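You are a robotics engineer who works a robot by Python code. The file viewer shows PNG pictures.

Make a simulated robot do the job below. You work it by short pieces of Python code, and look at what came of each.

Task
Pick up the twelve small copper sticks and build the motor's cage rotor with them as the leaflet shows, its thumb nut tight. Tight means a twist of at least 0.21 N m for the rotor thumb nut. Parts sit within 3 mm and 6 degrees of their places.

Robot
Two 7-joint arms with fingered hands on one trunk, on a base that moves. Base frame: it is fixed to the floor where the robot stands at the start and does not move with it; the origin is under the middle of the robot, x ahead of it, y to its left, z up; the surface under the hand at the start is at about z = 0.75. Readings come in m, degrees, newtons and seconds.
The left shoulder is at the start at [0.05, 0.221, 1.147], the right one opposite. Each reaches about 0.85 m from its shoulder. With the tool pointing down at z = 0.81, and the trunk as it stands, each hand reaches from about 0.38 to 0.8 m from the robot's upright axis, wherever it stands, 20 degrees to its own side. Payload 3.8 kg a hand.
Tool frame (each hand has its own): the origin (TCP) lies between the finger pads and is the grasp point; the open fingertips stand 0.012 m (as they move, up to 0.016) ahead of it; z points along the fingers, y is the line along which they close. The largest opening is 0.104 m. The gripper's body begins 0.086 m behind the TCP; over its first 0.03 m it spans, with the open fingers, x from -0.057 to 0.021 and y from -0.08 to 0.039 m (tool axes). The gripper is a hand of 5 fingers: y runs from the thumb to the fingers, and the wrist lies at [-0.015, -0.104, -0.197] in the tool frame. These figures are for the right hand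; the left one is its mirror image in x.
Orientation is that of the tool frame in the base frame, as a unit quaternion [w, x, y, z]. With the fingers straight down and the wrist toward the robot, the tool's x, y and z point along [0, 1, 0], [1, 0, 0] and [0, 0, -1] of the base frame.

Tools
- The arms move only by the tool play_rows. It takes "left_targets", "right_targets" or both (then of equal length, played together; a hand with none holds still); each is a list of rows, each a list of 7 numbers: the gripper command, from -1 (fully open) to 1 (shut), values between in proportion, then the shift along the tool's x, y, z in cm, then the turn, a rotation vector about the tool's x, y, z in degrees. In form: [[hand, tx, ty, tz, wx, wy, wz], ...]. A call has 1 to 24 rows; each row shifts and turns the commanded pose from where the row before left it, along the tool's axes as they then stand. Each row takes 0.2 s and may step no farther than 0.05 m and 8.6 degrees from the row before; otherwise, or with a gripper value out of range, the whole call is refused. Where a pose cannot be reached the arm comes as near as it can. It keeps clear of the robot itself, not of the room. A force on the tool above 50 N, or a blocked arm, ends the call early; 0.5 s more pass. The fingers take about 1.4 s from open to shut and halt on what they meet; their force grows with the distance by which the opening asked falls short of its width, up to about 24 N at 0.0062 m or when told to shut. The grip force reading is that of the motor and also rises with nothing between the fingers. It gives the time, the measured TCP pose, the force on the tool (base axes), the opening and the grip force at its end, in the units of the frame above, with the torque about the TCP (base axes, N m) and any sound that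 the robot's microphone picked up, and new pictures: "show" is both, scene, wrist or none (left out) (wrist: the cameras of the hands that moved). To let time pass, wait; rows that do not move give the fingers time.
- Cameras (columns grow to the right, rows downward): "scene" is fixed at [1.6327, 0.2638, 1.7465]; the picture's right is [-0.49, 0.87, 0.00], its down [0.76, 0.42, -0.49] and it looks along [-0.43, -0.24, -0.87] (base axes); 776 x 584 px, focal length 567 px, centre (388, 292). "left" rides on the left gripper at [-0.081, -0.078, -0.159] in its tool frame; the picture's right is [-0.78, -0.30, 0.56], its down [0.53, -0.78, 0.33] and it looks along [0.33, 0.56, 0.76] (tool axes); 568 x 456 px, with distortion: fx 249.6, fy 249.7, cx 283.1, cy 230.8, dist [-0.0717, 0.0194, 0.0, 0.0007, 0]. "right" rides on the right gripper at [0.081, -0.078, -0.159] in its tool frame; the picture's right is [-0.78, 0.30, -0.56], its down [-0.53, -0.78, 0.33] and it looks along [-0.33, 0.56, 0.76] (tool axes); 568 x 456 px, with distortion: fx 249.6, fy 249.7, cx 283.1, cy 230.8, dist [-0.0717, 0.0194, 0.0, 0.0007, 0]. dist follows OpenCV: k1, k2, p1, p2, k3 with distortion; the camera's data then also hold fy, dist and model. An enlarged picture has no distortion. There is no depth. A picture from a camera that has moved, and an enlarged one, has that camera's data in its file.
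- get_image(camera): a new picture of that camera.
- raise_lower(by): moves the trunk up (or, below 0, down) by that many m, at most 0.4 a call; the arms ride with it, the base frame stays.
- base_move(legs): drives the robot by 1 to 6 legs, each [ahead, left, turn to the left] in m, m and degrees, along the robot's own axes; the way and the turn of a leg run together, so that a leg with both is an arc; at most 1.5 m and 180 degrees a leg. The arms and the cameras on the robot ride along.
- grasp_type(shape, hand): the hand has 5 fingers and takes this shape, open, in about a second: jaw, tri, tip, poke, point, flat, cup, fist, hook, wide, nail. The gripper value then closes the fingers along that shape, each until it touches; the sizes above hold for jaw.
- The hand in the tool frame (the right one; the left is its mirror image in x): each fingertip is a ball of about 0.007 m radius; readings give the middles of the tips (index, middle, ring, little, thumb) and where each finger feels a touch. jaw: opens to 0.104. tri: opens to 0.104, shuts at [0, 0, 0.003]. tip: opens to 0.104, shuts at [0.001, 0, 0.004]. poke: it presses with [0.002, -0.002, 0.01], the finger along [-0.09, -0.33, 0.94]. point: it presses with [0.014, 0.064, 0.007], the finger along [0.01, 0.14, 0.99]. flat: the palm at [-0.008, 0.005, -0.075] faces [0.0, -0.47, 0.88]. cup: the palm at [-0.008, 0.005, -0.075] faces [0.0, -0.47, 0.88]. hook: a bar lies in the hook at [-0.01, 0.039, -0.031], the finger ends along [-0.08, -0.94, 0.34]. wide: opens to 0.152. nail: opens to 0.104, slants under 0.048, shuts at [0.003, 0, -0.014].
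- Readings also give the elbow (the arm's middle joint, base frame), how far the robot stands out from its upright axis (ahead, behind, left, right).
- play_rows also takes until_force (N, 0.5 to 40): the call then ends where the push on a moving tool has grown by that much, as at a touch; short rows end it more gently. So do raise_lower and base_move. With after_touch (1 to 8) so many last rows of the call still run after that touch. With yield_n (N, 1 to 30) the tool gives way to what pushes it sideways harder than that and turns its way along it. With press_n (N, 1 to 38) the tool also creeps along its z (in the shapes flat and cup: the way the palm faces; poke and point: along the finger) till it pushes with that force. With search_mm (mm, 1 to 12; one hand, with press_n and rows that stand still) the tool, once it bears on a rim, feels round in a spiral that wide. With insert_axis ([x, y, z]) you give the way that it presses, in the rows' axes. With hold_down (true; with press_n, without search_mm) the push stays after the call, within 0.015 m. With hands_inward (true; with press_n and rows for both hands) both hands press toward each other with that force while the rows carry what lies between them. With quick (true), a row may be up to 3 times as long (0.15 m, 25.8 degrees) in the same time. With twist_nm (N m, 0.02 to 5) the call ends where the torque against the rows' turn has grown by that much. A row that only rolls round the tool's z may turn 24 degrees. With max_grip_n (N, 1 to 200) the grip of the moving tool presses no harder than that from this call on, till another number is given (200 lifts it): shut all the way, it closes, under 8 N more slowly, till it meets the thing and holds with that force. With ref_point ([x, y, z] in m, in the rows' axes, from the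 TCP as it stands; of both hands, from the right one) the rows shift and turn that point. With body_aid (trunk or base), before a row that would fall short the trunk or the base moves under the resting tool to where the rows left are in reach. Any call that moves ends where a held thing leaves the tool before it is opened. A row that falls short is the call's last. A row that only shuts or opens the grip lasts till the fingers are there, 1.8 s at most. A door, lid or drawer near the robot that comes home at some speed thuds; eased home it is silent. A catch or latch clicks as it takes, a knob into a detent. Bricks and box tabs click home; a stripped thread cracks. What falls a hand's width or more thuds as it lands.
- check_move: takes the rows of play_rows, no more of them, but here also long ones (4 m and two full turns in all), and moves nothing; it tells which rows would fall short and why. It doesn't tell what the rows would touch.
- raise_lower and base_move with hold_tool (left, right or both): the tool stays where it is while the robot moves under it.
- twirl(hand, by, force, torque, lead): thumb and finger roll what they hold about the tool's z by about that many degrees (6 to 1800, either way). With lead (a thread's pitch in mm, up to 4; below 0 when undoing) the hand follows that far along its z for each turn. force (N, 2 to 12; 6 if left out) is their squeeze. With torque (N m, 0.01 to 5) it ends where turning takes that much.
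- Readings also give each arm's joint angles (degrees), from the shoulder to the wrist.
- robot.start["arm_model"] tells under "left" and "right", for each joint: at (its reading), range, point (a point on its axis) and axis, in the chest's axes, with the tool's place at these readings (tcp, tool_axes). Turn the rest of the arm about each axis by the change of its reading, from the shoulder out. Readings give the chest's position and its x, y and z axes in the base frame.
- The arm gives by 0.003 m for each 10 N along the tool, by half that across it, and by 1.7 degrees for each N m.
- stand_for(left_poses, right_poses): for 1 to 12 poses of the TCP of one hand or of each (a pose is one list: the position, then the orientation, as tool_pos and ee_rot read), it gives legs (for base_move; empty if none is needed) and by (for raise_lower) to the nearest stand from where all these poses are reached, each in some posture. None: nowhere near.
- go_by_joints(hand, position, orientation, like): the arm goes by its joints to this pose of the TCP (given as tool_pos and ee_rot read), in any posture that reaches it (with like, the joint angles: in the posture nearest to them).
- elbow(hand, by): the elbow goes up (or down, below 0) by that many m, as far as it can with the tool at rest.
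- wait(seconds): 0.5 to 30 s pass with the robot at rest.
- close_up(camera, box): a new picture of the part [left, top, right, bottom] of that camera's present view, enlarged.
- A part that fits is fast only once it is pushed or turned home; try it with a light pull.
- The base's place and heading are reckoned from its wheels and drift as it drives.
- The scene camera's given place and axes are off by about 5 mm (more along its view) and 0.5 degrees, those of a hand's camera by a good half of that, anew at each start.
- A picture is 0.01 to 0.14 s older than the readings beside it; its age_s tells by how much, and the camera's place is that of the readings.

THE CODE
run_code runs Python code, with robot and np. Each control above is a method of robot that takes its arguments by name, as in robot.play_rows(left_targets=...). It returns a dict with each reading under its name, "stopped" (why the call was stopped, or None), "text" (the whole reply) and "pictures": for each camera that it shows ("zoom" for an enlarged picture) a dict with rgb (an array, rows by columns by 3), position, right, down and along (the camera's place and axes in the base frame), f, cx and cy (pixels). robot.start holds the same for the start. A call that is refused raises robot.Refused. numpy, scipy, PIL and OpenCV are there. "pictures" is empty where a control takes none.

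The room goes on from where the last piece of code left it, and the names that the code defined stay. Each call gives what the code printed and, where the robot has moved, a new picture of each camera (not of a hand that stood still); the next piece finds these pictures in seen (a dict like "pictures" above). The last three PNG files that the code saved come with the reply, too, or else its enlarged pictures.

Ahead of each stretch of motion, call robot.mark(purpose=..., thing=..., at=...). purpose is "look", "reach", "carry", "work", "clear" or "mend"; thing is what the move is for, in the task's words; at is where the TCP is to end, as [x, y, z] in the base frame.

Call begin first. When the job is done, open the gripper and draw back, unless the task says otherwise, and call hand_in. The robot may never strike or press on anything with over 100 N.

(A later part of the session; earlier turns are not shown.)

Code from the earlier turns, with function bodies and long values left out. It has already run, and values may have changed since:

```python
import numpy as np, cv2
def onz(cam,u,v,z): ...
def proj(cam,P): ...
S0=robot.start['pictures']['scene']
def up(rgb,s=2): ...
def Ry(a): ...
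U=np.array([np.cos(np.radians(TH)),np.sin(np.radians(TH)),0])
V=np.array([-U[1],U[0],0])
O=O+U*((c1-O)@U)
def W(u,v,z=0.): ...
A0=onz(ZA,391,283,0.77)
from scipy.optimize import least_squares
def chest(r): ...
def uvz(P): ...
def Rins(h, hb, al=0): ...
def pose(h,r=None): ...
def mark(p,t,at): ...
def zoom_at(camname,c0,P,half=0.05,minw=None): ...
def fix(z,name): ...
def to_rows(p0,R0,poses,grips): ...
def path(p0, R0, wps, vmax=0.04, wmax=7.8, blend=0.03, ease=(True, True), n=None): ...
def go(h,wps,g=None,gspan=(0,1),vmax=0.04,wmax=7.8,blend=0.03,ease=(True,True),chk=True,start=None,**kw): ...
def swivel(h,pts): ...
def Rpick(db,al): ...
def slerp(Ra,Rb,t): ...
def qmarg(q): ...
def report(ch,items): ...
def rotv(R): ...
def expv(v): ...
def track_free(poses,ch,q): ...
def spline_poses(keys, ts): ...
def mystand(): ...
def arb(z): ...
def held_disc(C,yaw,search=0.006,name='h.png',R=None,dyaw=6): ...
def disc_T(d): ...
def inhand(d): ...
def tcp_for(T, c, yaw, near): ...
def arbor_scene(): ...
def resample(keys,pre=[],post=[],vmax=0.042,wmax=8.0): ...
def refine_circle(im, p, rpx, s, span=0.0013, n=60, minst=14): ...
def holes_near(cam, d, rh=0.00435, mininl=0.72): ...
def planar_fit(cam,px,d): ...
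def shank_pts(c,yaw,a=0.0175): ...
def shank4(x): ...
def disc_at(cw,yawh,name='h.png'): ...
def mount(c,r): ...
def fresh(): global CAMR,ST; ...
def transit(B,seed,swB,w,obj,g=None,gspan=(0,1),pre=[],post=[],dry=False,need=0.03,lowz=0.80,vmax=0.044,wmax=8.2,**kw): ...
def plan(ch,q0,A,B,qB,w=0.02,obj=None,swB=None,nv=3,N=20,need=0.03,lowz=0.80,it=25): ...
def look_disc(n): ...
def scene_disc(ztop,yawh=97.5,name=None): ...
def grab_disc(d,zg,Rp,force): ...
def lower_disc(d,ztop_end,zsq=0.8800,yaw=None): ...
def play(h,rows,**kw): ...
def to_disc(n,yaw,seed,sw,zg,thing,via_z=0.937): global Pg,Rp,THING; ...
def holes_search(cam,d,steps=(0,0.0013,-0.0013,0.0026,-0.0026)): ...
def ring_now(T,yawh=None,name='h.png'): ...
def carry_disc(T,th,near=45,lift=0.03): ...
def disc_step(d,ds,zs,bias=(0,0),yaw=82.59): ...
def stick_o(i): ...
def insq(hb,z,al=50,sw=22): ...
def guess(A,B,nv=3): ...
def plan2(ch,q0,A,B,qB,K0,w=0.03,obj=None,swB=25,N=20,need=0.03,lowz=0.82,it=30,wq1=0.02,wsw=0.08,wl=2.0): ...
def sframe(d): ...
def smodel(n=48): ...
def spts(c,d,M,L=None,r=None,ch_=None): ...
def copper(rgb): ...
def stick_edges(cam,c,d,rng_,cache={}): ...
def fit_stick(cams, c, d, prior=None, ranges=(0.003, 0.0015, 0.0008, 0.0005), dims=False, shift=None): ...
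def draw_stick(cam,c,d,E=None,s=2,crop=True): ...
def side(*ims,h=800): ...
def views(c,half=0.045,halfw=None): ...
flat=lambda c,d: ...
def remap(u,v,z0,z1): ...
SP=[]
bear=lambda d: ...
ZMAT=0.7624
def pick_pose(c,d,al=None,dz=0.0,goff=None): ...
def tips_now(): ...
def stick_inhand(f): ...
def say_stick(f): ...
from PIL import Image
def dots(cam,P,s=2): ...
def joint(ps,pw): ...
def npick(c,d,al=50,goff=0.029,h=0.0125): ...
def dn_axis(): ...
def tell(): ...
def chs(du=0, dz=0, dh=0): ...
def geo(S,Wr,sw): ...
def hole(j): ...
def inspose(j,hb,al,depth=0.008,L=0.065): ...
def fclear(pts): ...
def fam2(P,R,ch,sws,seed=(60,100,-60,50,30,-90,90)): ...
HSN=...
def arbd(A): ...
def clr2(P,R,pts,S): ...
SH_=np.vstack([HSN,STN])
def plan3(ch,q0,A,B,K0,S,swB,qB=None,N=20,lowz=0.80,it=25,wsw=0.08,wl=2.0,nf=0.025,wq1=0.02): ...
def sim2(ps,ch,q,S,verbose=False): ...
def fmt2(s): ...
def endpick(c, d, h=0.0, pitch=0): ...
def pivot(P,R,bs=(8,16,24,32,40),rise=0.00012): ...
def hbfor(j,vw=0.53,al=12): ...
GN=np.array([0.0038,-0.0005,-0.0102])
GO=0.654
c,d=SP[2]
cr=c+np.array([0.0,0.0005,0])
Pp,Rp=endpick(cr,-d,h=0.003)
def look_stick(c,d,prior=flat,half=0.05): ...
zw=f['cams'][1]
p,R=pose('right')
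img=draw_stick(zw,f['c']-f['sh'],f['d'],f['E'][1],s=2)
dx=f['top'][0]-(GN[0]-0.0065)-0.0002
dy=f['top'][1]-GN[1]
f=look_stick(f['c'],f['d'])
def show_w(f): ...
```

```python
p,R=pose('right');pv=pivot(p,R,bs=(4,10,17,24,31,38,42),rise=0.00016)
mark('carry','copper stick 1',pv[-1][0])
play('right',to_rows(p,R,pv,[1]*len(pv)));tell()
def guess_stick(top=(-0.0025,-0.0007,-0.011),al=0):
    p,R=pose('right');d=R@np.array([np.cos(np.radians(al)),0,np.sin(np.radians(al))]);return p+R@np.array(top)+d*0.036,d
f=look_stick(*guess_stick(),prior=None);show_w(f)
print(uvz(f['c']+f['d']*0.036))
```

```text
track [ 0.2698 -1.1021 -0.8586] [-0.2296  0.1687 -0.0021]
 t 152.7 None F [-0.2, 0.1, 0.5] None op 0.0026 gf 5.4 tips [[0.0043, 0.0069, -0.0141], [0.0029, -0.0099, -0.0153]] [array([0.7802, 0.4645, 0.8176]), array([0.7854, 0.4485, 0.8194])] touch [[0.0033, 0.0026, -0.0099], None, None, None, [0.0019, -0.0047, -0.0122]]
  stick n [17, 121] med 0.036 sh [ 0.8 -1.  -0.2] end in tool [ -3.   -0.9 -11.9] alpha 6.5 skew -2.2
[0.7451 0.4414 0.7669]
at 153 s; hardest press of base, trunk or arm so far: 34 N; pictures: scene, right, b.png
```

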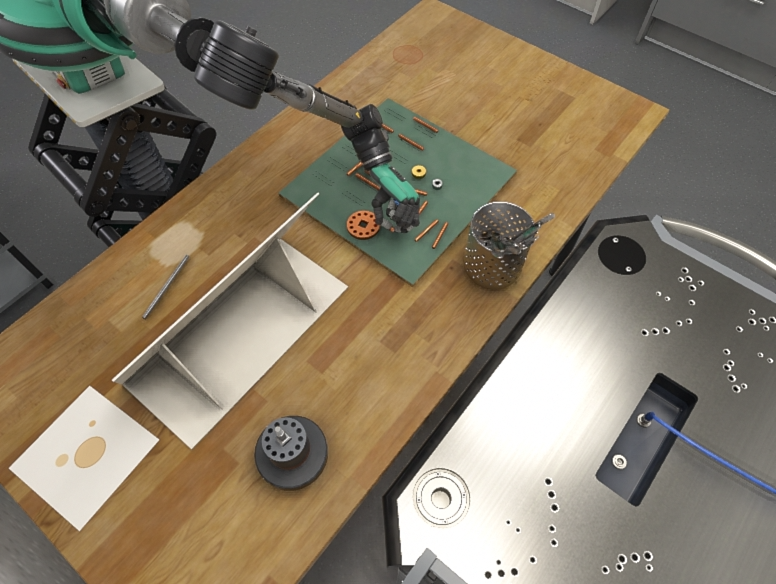

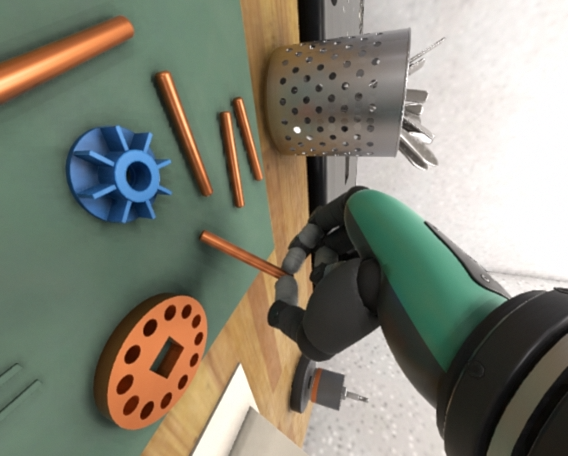

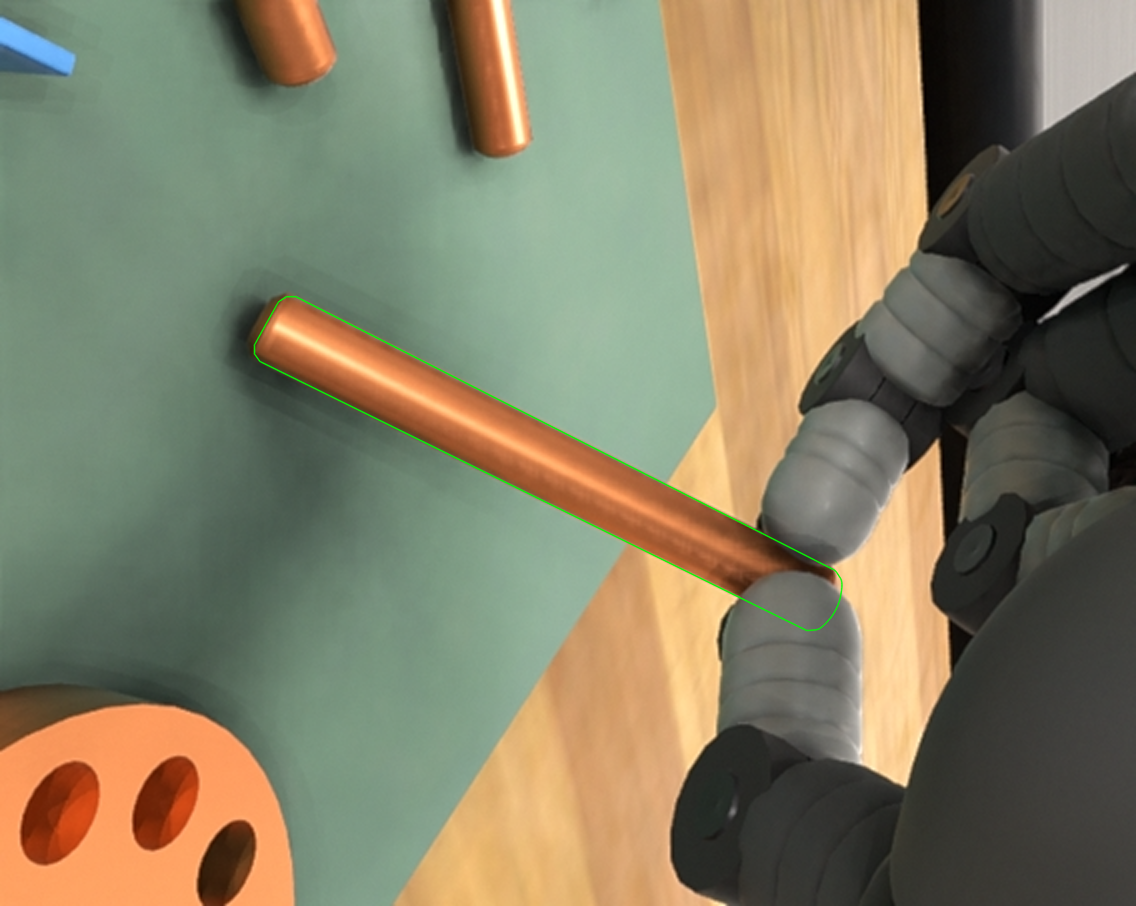

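```python
def pitch_of(R): return np.degrees(np.arctan2(-R[2,0],-R[2,2]))
def plan3(ch,q0,A,B,K0,S,swB,qB=None,N=20,lowz=0.80,it=25,wsw=0.08,wl=2.0,nf=0.025,wq1=0.02,hang=False):
    nv=len(K0);ts=np.arange(1,N+1)/N
    def keys(x): return [A]+[(P+x[6*i:6*i+3]*0.05,expv(x[6*i+3:6*i+6]*0.15)@R) for i,(P,R) in enumerate(K0)]+[B]
    def res(x):
        ps=spline_poses(keys(x),ts);o=track_free(ps,ch,q0);e=[];pp=A;qq=np.array(q0);vs=[]
        for k,((P,R),(q,er,pts)) in enumerate(zip(ps,o)):
            c=clr2(P,R,pts,S);m=qmarg(q);m[3]=min(144-q[3],q[3]-28);mid=1<k<N-2
            e+=[np.maximum(9-m,0)*0.5,[er*300,max(nf-c['fore'],0)*300,max(0.03-c['leaf'],0)*300,max(0.035-c['cup'],0)*300,max(0.015-c['arb'],0)*300*mid,max(lowz-c['low'],0)*150*mid]]
            if hang: e.append([(pitch_of(R)-78)*0.12,np.degrees(R[2,1])*0.15])
            v=np.concatenate([(P-pp[0])/0.045*wl,np.degrees(rotv(R@pp[1].T))/9*wl*0.7,(q-qq)/15]);vs.append(v);pp=(P,R);qq=q
        vs=np.array(vs);e+=[vs.ravel()*0.55,np.diff(vs,axis=0).ravel()*1.2,[(swivel('right',o[-1][2])-swB)*wsw,0 if qB is None else (o[-1][0][0]-qB)*wq1]]
        return np.concatenate(e)
    s=least_squares(res,np.zeros(6*nv),jac='2-point',max_nfev=it,x_scale=1.0,ftol=2e-3)
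    return keys(s.x),s.cost
def pivot2(P,R,tipt,bs,rise=0.0):
    tip=P+R@tipt;out=[]
    for b in bs:
        Rn=R@Ry(-b) if pitch_of(R@Ry(-b))>pitch_of(R) else R@Ry(b);out.append((tip+[0,0,rise*b]-Rn@tipt,Rn))
    return out
ch=chest(ST);q0=np.array(ST['right_joint angles']);p,R=pose('right');print(pitch_of(R),q0)
pv=pivot2(p,R,f['top']+f['dt']*0.072,(4,11,18,25),-0.00003)
s2=sim2(pv,ch,q0,SH_,True)
def carry_plan(ch,q,A,j,al=12,zh=-0.06,verbose=False):
    B=inspose(j,hbfor(j,al=al),al,depth=zh);K0=[]
    for P,R in guess(A,B): K0.append((np.array([P[0],P[1],max(P[2],0.9)]),R))
    k,cost=plan3(ch,q,A,B,K0,SH_,90,qB=25,hang=True,wsw=0.05);return k
J=3
k=carry_plan(ch,s2['q'],pv[-1],J)
wps=resample(k,pre=pv,post=[inspose(J,hbfor(J),12,depth=-0.021)])
ps,_=path(p,R,wps,0.04,7.5,0.012);s3=sim2(ps,ch,q0,SH_,True);print(fmt2(s3));print([round(pitch_of(R_)) for P_,R_ in ps])
```

```text
41.785386644732256 [ 18.1  99.2 -60.7 101.5  39.9 -75.3  84.6]
   [0.791 0.461 0.813] [ 18  96 -59 100  39 -81  81] sw  37 fore 0.130 leaf 0.155 cup 0.097 arb 0.398 low 0.770
   [0.786 0.459 0.819] [ 19  91 -56  97  35 -90  75] sw  31 fore 0.122 leaf 0.164 cup 0.097 arb 0.410 low 0.770
   [0.779 0.457 0.824] [ 20  85 -55  93  30 -98  69] sw  25 fore 0.112 leaf 0.168 cup 0.098 arb 0.418 low 0.769
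   [0.772 0.455 0.828] [  22   79  -54   89   25 -104   62] sw  19 fore 0.103 leaf 0.173 cup 0.099 arb 0.426 low 0.769
   [0.792 0.461 0.813] [ 18  97 -59 100  39 -80  82] sw  37 fore 0.131 leaf 0.154 cup 0.096 arb 0.396 low 0.770
   [0.787 0.459 0.818] [ 19  92 -57  98  36 -88  77] sw  32 fore 0.124 leaf 0.163 cup 0.097 arb 0.409 low 0.770
   [0.781 0.457 0.823] [ 20  86 -55  94  32 -96  70] sw  26 fore 0.114 leaf 0.167 cup 0.098 arb 0.417 low 0.769
   [0.774 0.455 0.827] [  22   81  -54   90   26 -103   63] sw  20 fore 0.105 leaf 0.172 cup 0.099 arb 0.424 low 0.769
   [0.799 0.464 0.842] [  21   82  -55   90   27 -105   61] sw  24 fore 0.106 leaf 0.154 cup 0.094 arb 0.400 low 0.780
   [0.831 0.475 0.858] [  19   86  -56   90   29 -105   61] sw  29 fore 0.108 leaf 0.133 cup 0.095 arb 0.369 low 0.795
   [0.864 0.486 0.874] [  17   90  -58   90   33 -105   61] sw  35 fore 0.108 leaf 0.117 cup 0.096 arb 0.338 low 0.808
   [0.898 0.497 0.888] [  15   94  -60   90   37 -102   62] sw  42 fore 0.104 leaf 0.104 cup 0.102 arb 0.305 low 0.817
   [0.932 0.508 0.9  ] [ 13  99 -62  89  42 -98  64] sw  49 fore 0.092 leaf 0.092 cup 0.107 arb 0.272 low 0.829
   [0.968 0.519 0.911] [ 12 103 -66  88  47 -93  65] sw  55 fore 0.077 leaf 0.077 cup 0.118 arb 0.239 low 0.842
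   [1.003 0.529 0.921] [ 12 106 -70  86  52 -87  65] sw  62 fore 0.059 leaf 0.060 cup 0.130 arb 0.208 low 0.855
   [1.039 0.538 0.93 ] [ 11 108 -74  83  56 -82  65] sw  67 fore 0.041 leaf 0.048 cup 0.126 arb 0.178 low 0.865
   [1.075 0.546 0.94 ] [ 11 109 -78  80  59 -78  63] sw  72 fore 0.030 leaf 0.036 cup 0.127 arb 0.150 low 0.874
   [1.111 0.553 0.95 ] [ 10 109 -83  76  63 -74  62] sw  78 fore 0.032 leaf 0.037 cup 0.135 arb 0.115 low 0.882
   [1.148 0.56  0.959] [ 10 108 -88  71  67 -69  60] sw  83 fore 0.044 leaf 0.050 cup 0.151 arb 0.082 low 0.891
   [1.184 0.566 0.968] [ 10 107 -93  66  71 -63  57] sw  89 fore 0.057 leaf 0.065 cup 0.172 arb 0.055 low 0.900
   [1.219 0.572 0.974] [ 10 105 -99  59  77 -58  54] sw  95 fore 0.065 leaf 0.078 cup 0.195 arb 0.033 low 0.907
   [1.224 0.572 0.952] [  10  101 -101   55   79  -57   54] sw  97 fore 0.049 leaf 0.080 cup 0.196 arb 0.021 low 0.885
   [1.224 0.572 0.939] [  10   98 -102   53   79  -57   55] sw  98 fore 0.039 leaf 0.081 cup 0.195 arb 0.008 low 0.871
q[  10   98 -102   53   79  -57   55] sw  98 err0.000 marg 10(j6) dq  8 fore0.030 leaf0.036 cup0.094 arb0.008 low0.769
[45, 51, 58, 65, 70, 74, 78, 79, 79, 78, 78, 77, 78, 78, 78, 78, 78, 78, 78]
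at 153 s; hardest press of base, trunk or arm so far: 34 N; pictures: none, as the robot has not moved
```

```python
def inspose(j,hb,al,depth=0.008,L=0.065,a=None):
    # tool pitched al below level; the stick hangs a degrees off the tool's x; its tip is put over hole j
    a=A0 if a is None else a
    R=Rins('right',hb,al);tip=GN+L*np.array([np.cos(np.radians(a)),0,np.sin(np.radians(a))]);return hole(j)-[0,0,depth]-R@tip,R
A0=7
k=carry_plan(ch,s2['q'],pv[-1],J,zh=-0.05)
Bh=inspose(J,hbfor(J),12,depth=-0.021)
wps=resample(k,pre=pv,post=[Bh])
ps,_=path(p,R,wps,0.04,7.5,0.012);s3=sim2(ps,ch,q0,SH_);print(fmt2(s3),len(ps))
mark('carry','copper stick 1 to its hole',Bh[0])
if s3['fore']>0.02 and s3['marg'].min()>5: go('right',wps,vmax=0.04,wmax=7.5,blend=0.012);tell();print(ST['right_joint angles'])
zs,zw=views(hole(J)+[0,0,0.035],0.06);Image.fromarray(zs['rgb']).save('a.png');Image.fromarray(up(zw['rgb'],2)).save('b.png')
```

```text
q[   9   98 -102   52   81  -56   54] sw  99 err0.000 marg 10(j6) dq  8 fore0.027 leaf0.036 cup0.095 arb0.007 low0.769 19
  track [0. 0. 0.] [0. 0. 0.]
 t 154.9 stopped in row 9 (right hand): the held thing left the tool; the commanded pose is now the measured one F [0.4, -0.3, -0.5] None op 0.0 gf 4.9 tips [[0.0042, 0.0038, -0.0149], [0.0039, -0.0074, -0.016]] [array([0.8563, 0.4882, 0.8735]), array([0.8571, 0.477 , 0.874 ])] touch None
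   ['stopped in row 9 (right hand): the held thing left the tool; the commanded pose is now the measured one']
[15.5, 90.6, -57.3, 89.7, 33.2, -104.6, 62.0]
at 155 s; hardest press of base, trunk or arm so far: 34 N; pictures: scene, right, a.png, b.png
```

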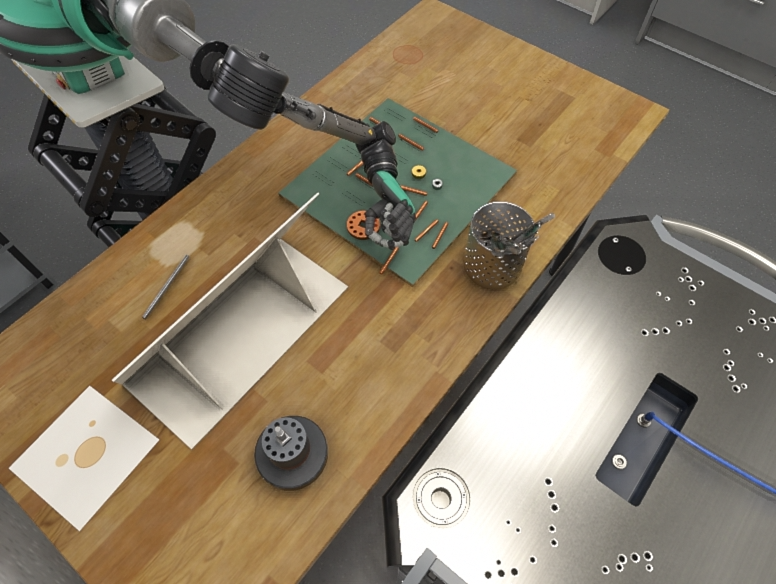

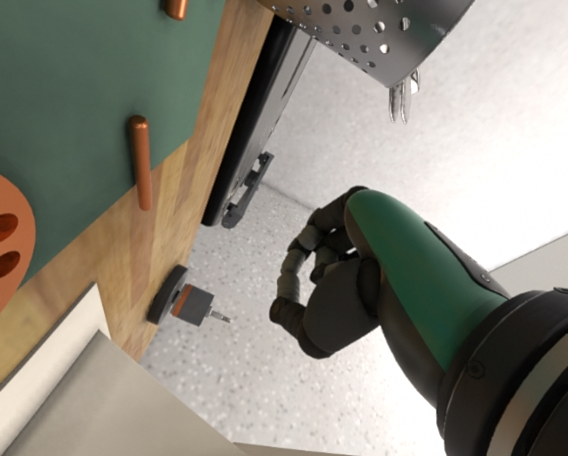

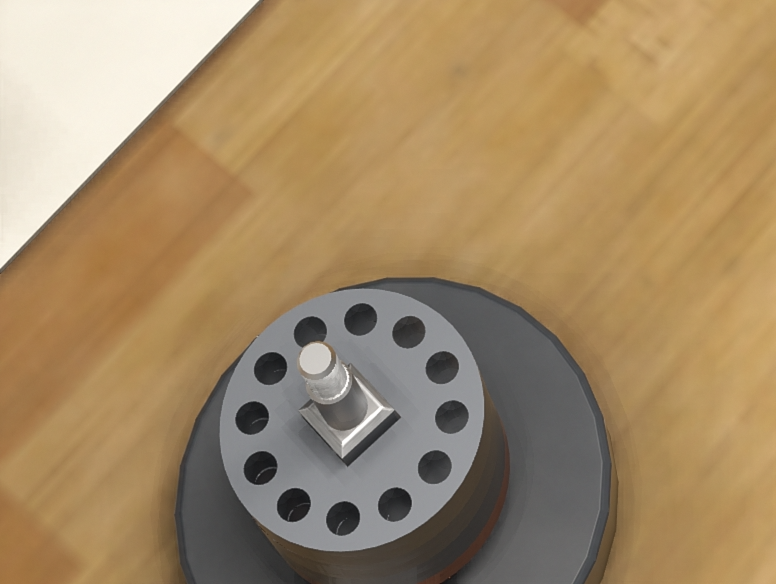

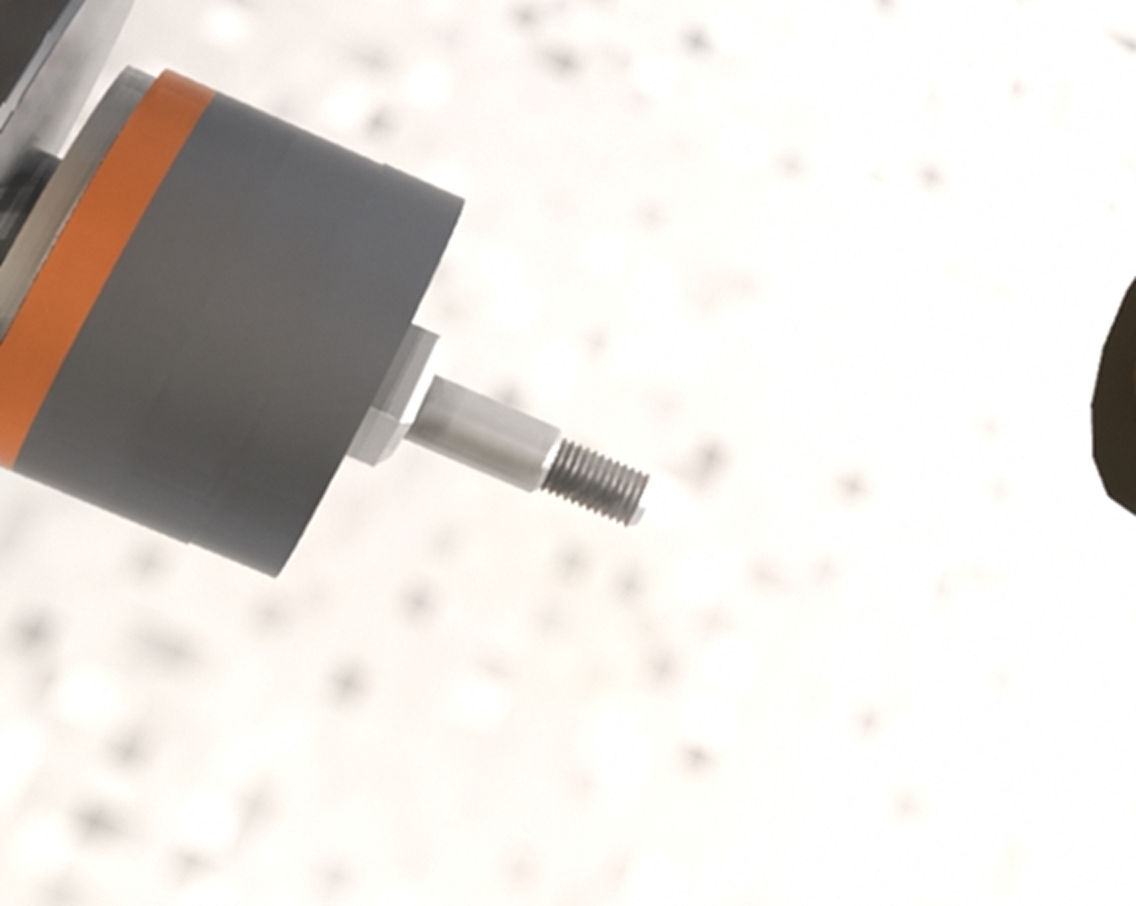

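```python
T=tips_now();c=T.mean(0)
zs=fix(zoom_at('scene',fix(S0,'scene'),c,0.02),'scene');zw=fix(zoom_at('right',fix(CAMR,'right'),c,0.02),'right')
p,R=pose('right');print('scene view in tool',R.T@(c-zs['position'])/np.linalg.norm(c-zs['position']), zs['f']/np.linalg.norm(c-zs['position'])/1000)
def cropat(cam,P,half,s):
    q=proj(cam,P)[0];x0,y0=int(q[0]-half),int(q[1]-half);im=cam['rgb'][max(y0,0):y0+2*half,max(x0,0):x0+2*half]
    im=(255*(im/255.)**0.6).astype(np.uint8);return cv2.resize(im,None,fx=s,fy=s,interpolation=cv2.INTER_CUBIC)
Image.fromarray(cropat(zs,c,90,6)).save('a.png');Image.fromarray(cropat(zw,c,170,3)).save('b.png')
zs2,zw2=views(W(0.81,0.46,0.766),0.06);Image.fromarray(side(zs2['rgb'],zw2['rgb'],h=600)).save('c.png')
```

```text
scene view in tool [ 0.9036 -0.2852 -0.3195] 3.182544149263045
at 155 s; hardest press of base, trunk or arm so far: 34 N; pictures: a.png, b.png, c.png
```

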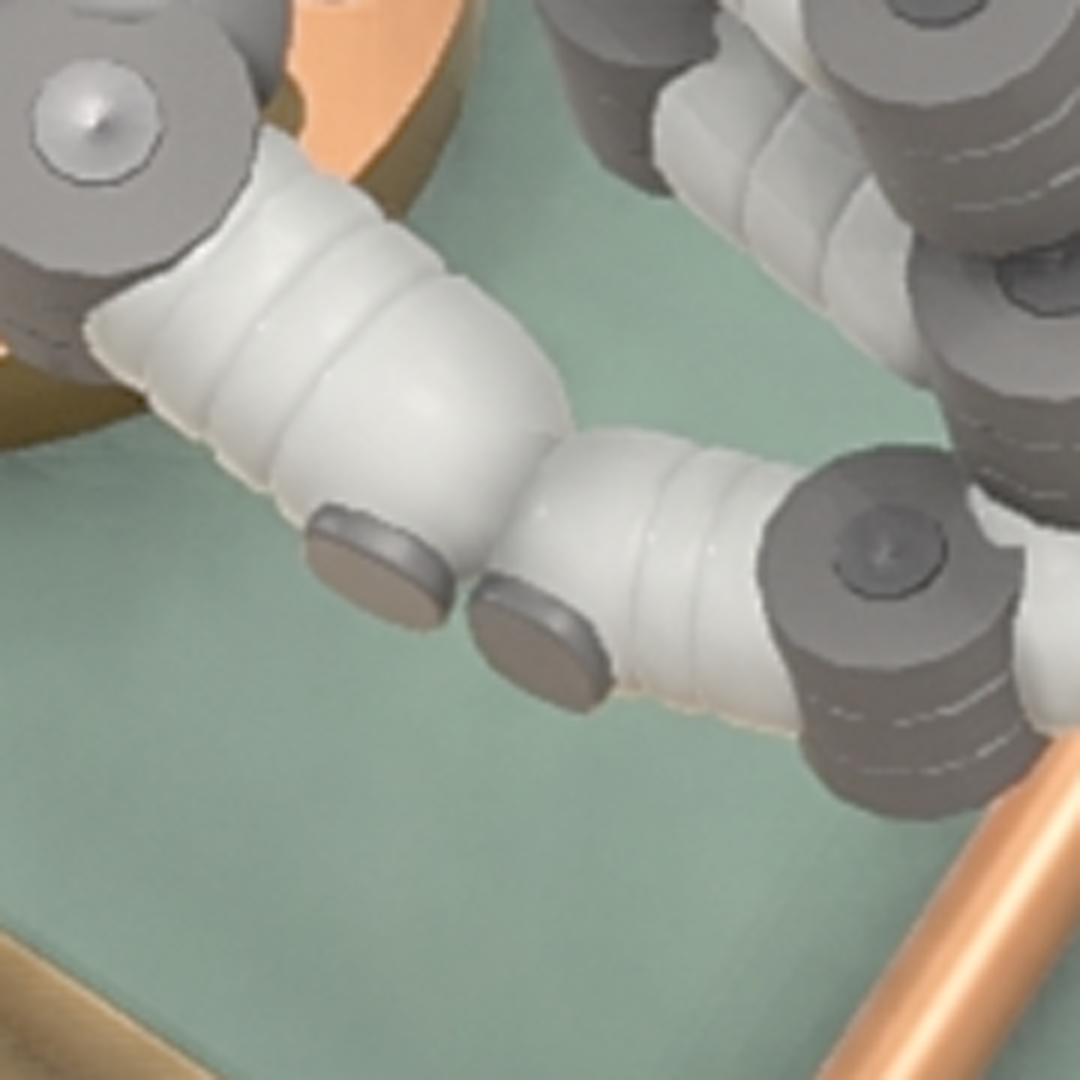

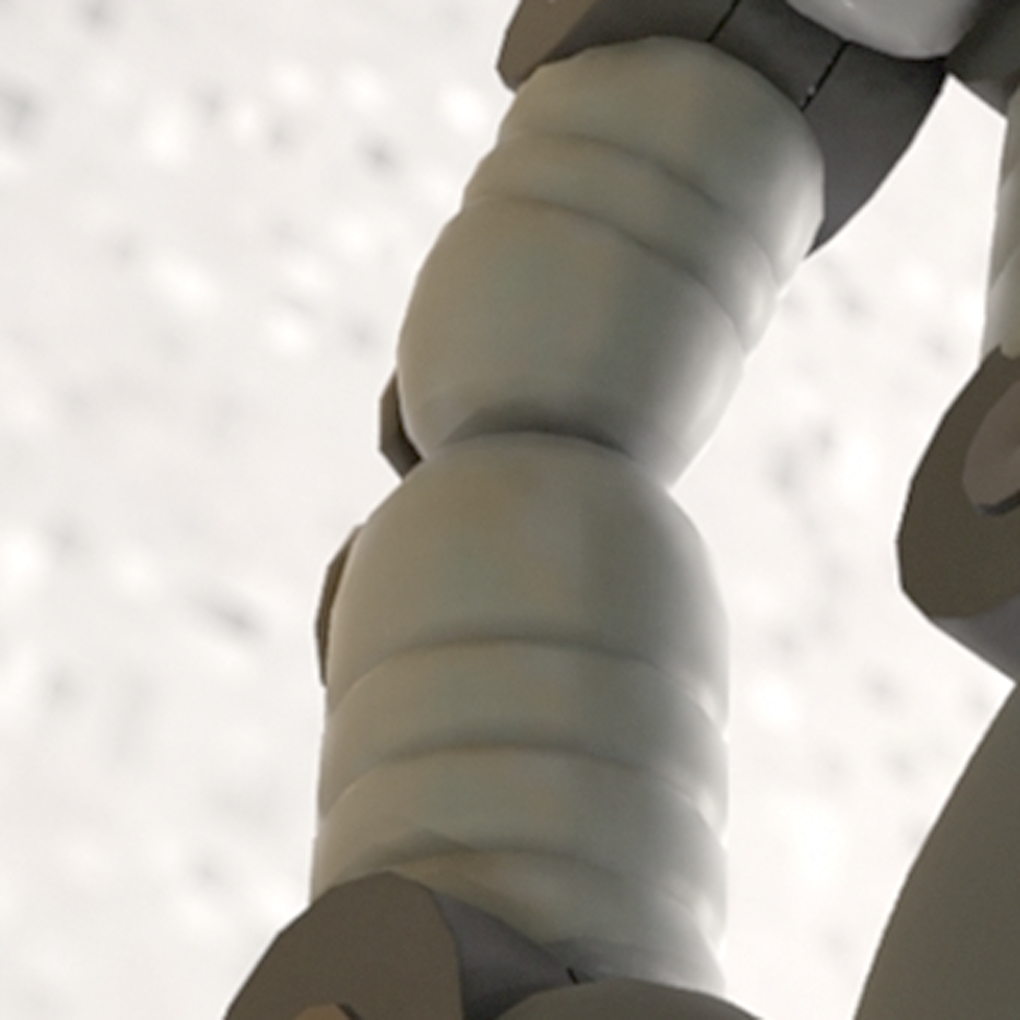

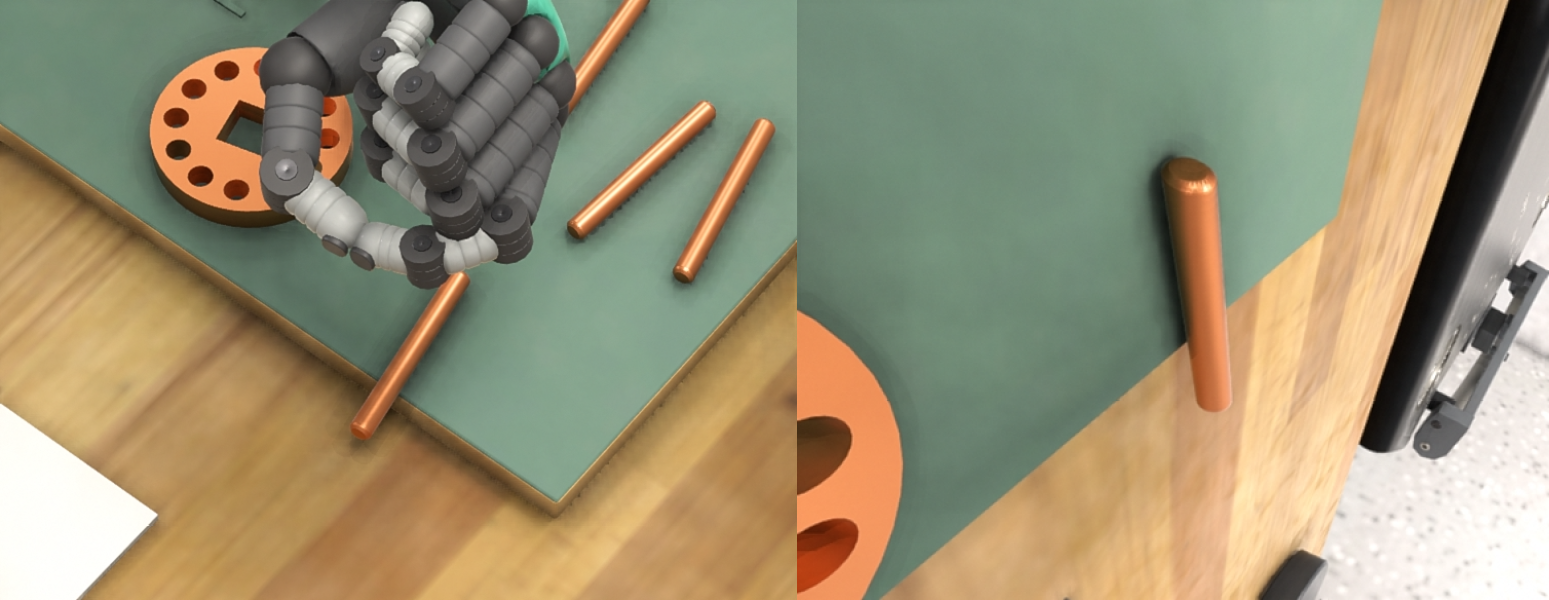

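```python
zz=fix(zoom_at('scene',fix(S0,'scene'),W(0.63,0.36,0.765),0.26),'scene')
def plan_view(cam,u0,u1,v0,v1,z,res=0.0005):
    us=np.arange(u0,u1,res);vs=np.arange(v1,v0,-res);UU,VV=np.meshgrid(us,vs)
    P=O+UU[...,None]*U+VV[...,None]*V+np.array([0,0,z]);q=proj(cam,P.reshape(-1,3)).astype(np.float32).reshape(*UU.shape,2)
    img=cv2.remap(cam['rgb'],q[...,0],q[...,1],cv2.INTER_CUBIC)
    for u in np.arange(np.ceil(u0/0.05)*0.05,u1,0.05):
        x=int((u-u0)/res);img[:,x]=img[:,x]*0.6+100;cv2.putText(img,'%.2f'%u,(x+2,12),0,0.4,(255,255,0),1)
    for v in np.arange(np.ceil(v0/0.05)*0.05,v1,0.05):
        y=min(int((v1-v)/res),len(vs)-1);img[y]=img[y]*0.6+100;cv2.putText(img,'%.2f'%v,(2,y-2),0,0.4,(255,255,0),1)
    return img
Image.fromarray(plan_view(zz,0.38,0.96,0.10,0.60,ZMAT)).save('a.png')
S0f=fix(S0,'scene');Image.fromarray(plan_view(S0f,0.38,0.96,0.10,0.60,ZMAT)).save('b.png')
a=onz(zs2,456/1.0274,279/1.0274,0.7664);b=onz(zs2,360/1.0274,430/1.0274,0.7664)
f=fit_stick([zs2,zw2],(a+b)/2,b-a,prior=flat,shift=1);print(uvz(f['c']),bear(f['d']),f['n'],f['med'],f['sh']);SP[2]=[f['c'],f['d']]
```

```text
[0.8254 0.4765 0.7674] 8.32586263336178 [99, 92] 0.046266360752051594 [ 0.0004 -0.0028  0.0005]
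at 155 s; hardest press of base, trunk or arm so far: 34 N; pictures: a.png, b.png
```

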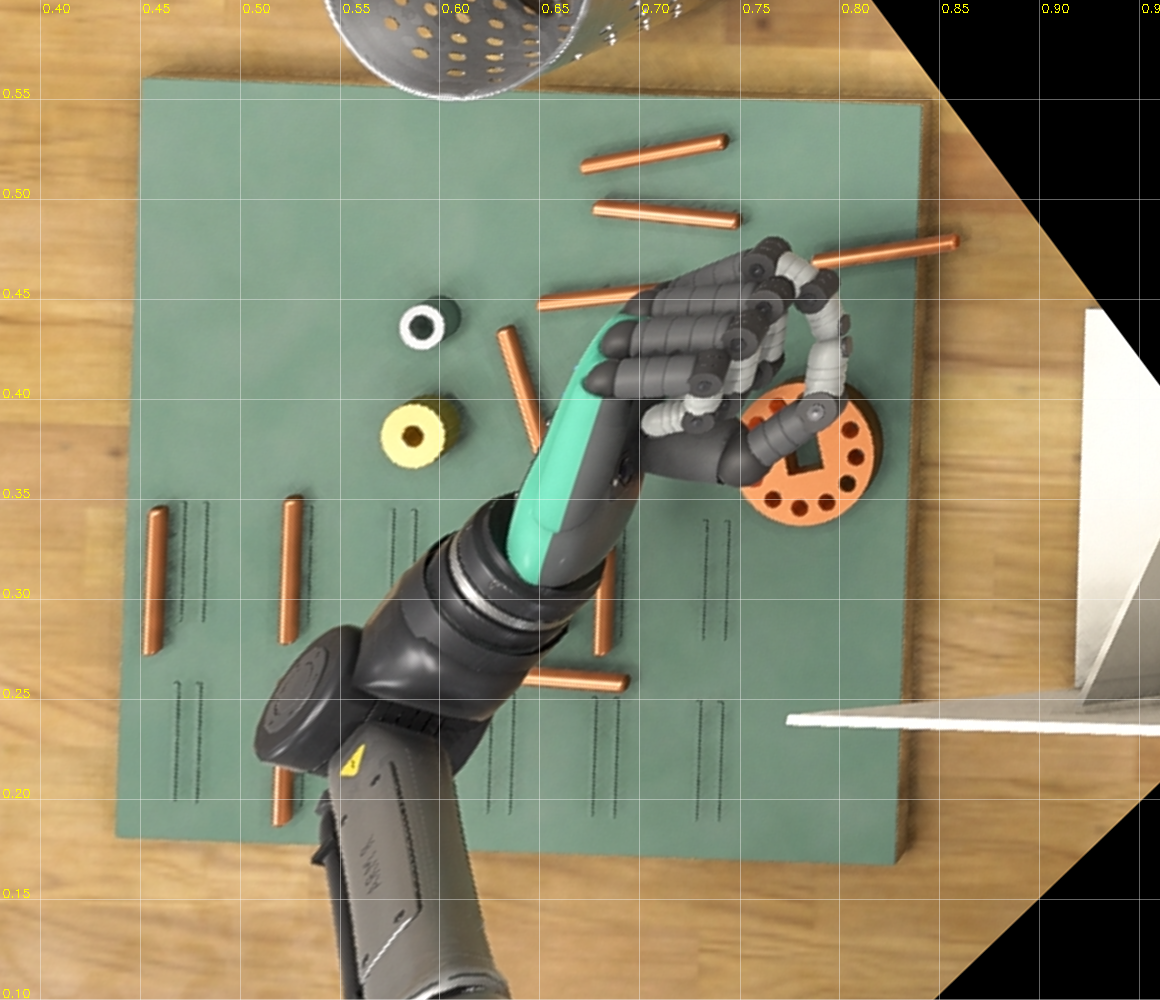

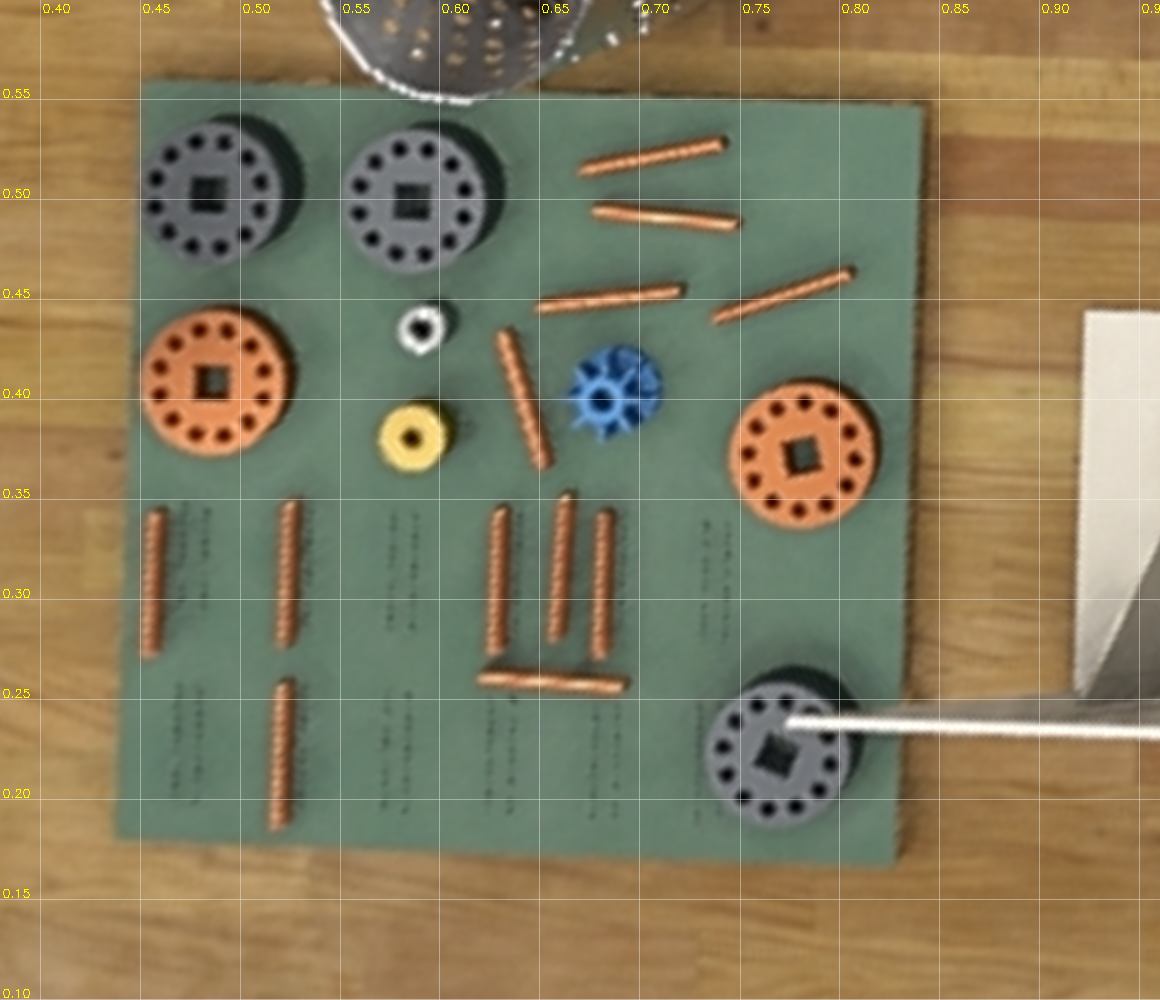

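```python
ch=chest(ST);q0=np.array(ST['right_joint angles'])
vedge=lambda u:0.181-(u-0.438)*0.0333
PT=np.array([0.0,0.003,0.003])
items=[]
for u in (0.474,0.526,0.578,0.630,0.683,0.735,0.79):
    for db,al in ((88,50),(88,40),(65,50)):
        R=Rpick(db,al);items.append(('%.2f %d %d'%(u,db,al),W(u,vedge(u)-0.010,0.768)-R@PT,R))
    R=Rpick(88,0);items.append(('%.2f nail'%u,W(u,vedge(u)+0.014,0.7664)-R@GN,R))
report(ch,items)
print(uvz(ch[0]),bear(ch[1][:,0]))
```

```text
0.47 88 50 sw -30.. 35 [ 20  45 -48 105 -19 -80  31] [  95   40 -142  105   18  -81   80] fore 0.118..0.285 d 0.424
0.47 88 40 sw -30.. 30 [ 16  48 -40 109 -10 -74  31] [  96   49 -138  109   16  -72   78] fore 0.108..0.247 d 0.411
0.47 65 50 sw -30.. 40 [  35   37  -58   92  -11 -100   44] [  96   27 -142   92   45  -86   88] fore 0.173..0.345 d 0.474
0.47 nail sw -30.. 30 [  2  49  -9  99  42 -50   8] [  99   70 -136   99   35  -20   67] fore 0.096..0.171 d 0.447
0.53 88 50 sw -30.. 30 [  9  50 -44 114 -23 -82  33] [  92   47 -141  114   11  -87   80] fore 0.100..0.246 d 0.387
0.53 88 40 sw -30.. 25 [  3  51 -33 118 -14 -75  32] [  92   57 -136  118    9  -77   78] fore 0.096..0.205 d 0.373
0.53 65 50 sw -30.. 35 [  27   43  -56  103  -13 -103   46] [  95   34 -141  103   40  -92   92] fore 0.138..0.313 d 0.434
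0.53 nail sw -20.. 25 [-13  55  -2 108  43 -45  14] [  93   81 -129  108   29  -23   64] fore 0.095..0.138 d 0.412
0.58 88 50 sw -30.. 25 [ -3  53 -38 122 -28 -83  36] [  87   54 -140  122    3  -93   79] fore 0.096..0.206 d 0.353
0.58 88 40 sw -30.. 25 [-12  52 -24 126 -19 -74  34] [  92   62 -141  126    2  -81   80] fore 0.099..0.182 d 0.338
0.58 65 50 sw -30.. 30 [  19   48  -54  112  -16 -106   48] [  92   40 -140  112   34  -98   95] fore 0.112..0.280 d 0.396
0.58 nail sw  25.. 25 [  93   91 -131  116   22  -23   64] [  93   91 -131  116   22  -23   64] fore 0.131..0.131 d 0.380
0.63 88 50 sw -30.. 20 [-18  55 -31 128 -34 -82  38] [  79   62 -137  128   -6  -97   78] fore 0.101..0.163 d 0.325
0.63 88 40 sw -30.. 20 [-29  51 -15 132 -25 -72  35] [  80   72 -135  132   -8  -85   77] fore 0.113..0.137 d 0.308
0.63 65 50 sw -30.. 25 [  10   52  -52  120  -19 -108   52] [  88   46 -140  120   28 -104   98] fore 0.097..0.246 d 0.361
0.63 nail sw  25.. 40 [  91  101 -133  122   17  -22   62] [  6 100 -55 122  -6 -21  96] fore 0.135..0.156 d 0.353
0.68 88 50 sw -30.. 20 [-34  54 -24 133 -41 -80  42] [  73   66 -139  133  -15 -101   79] fore 0.115..0.138 d 0.302
0.68 88 40 sw -30.. 20 [-46  46  -6 137 -33 -66  36] [  62   80 -124  137  -19  -86   76] fore 0.143..0.114 d 0.284
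0.68 65 50 sw -30.. 20 [   0   57  -50  127  -23 -109   56] [  83   51 -141  127   21 -110  101] fore 0.093..0.212 d 0.330
0.68 nail sw  25.. 70 [  93  113 -138  127   17  -20   53] [152  64 142 127 -44 -32 144] fore 0.145..0.169 d 0.331
0.73 88 50 sw -30.. 25 [-52  48 -14 136 -52 -74  43] [  64   70 -139  136  -24 -105   81] fore 0.148..0.117 d 0.287
0.73 88 40 none
0.73 65 50 sw -30..-30 [ -10   61  -50  132  -26 -110   62] [ -10   61  -50  132  -26 -110   62] fore 0.094..0.094 d 0.306
0.73 nail sw  25.. 65 [  94  126 -141  130   26  -16   32] [ 12 109 -80 130 -50 -27 134] fore 0.139..0.141 d 0.317
0.79 88 50 sw  55.. 70 [-59  61 -20 137 -56 -83  59] [-40  74 -43 137 -49 -94  67] fore 0.132..0.107 d 0.282
0.79 88 40 none
0.79 65 50 none
0.79 nail sw  30.. 70 [  90  138 -142  131   46  -11    4] [  36  114 -109  131  -65  -26  138] fore 0.125..0.125 d 0.312
[ 0.9    -0.2294  1.1934] 171.73748745703554
at 155 s; hardest press of base, trunk or arm so far: 34 N; pictures: none, as the robot has not moved
```

```python
def midpick(c,d,off=0.0,h=0.003):
    # d: the tool's +x; the pinch is off along d from the stick's middle
    d=np.array([d[0],d[1],0]);d/=np.linalg.norm(d);R=Rpick(bear(d)+180,0);pin=c+d*off;pin=np.array([pin[0],pin[1],ZMAT+0.004+h]);return pin-R@GN,R
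c,d=SP[2];Pp,Rp=midpick(c+np.array([0,0.0008,0]),-d,0.008)
A=pose('right');wps=[(Pp+[0,0,0.03],slerp(A[1],Rp,0.9)),(Pp+[0,0,0.012],Rp),(Pp,Rp)]
ps,_=path(*A,wps,0.035,7.8,0.01);s=sim2(ps,ch,q0,HSN);print(fmt2(s),len(ps))
mark('mend','copper stick 1: take it by its middle',Pp)
if s['leaf']>0.008 and s['fore']>0.015:
    go('right',wps,g=GO,gspan=(0,0.4),vmax=0.035,wmax=7.8,blend=0.01);tell()
    f=look_stick(*SP[2]);show_w(f)
```

```text
q[ 30 109 -92  99  19 -27 136] sw  63 err0.000 marg 13(j6) dq 11 fore0.033 leaf0.018 cup0.095 arb0.310 low0.765 12
  track [-3.282  -3.2049 -1.2481] [-0.2581  0.2135  0.2689]
 t 157.9 None F [-0.3, 0.1, 1.1] None op 0.017 gf 0.1 tips [[0.0028, 0.0157, -0.013], [0.0025, -0.0166, -0.0145]] [array([0.8127, 0.4891, 0.7709]), array([0.8178, 0.4572, 0.7725])] touch None
  stick n [18, 86] med 0.073 sh [ 0.4  0.8 -0.5] end in tool [-43.7   0.4 -10.2] alpha 0.2 skew 0.4
at 158 s; hardest press of base, trunk or arm so far: 34 N; pictures: scene, right, b.png
```

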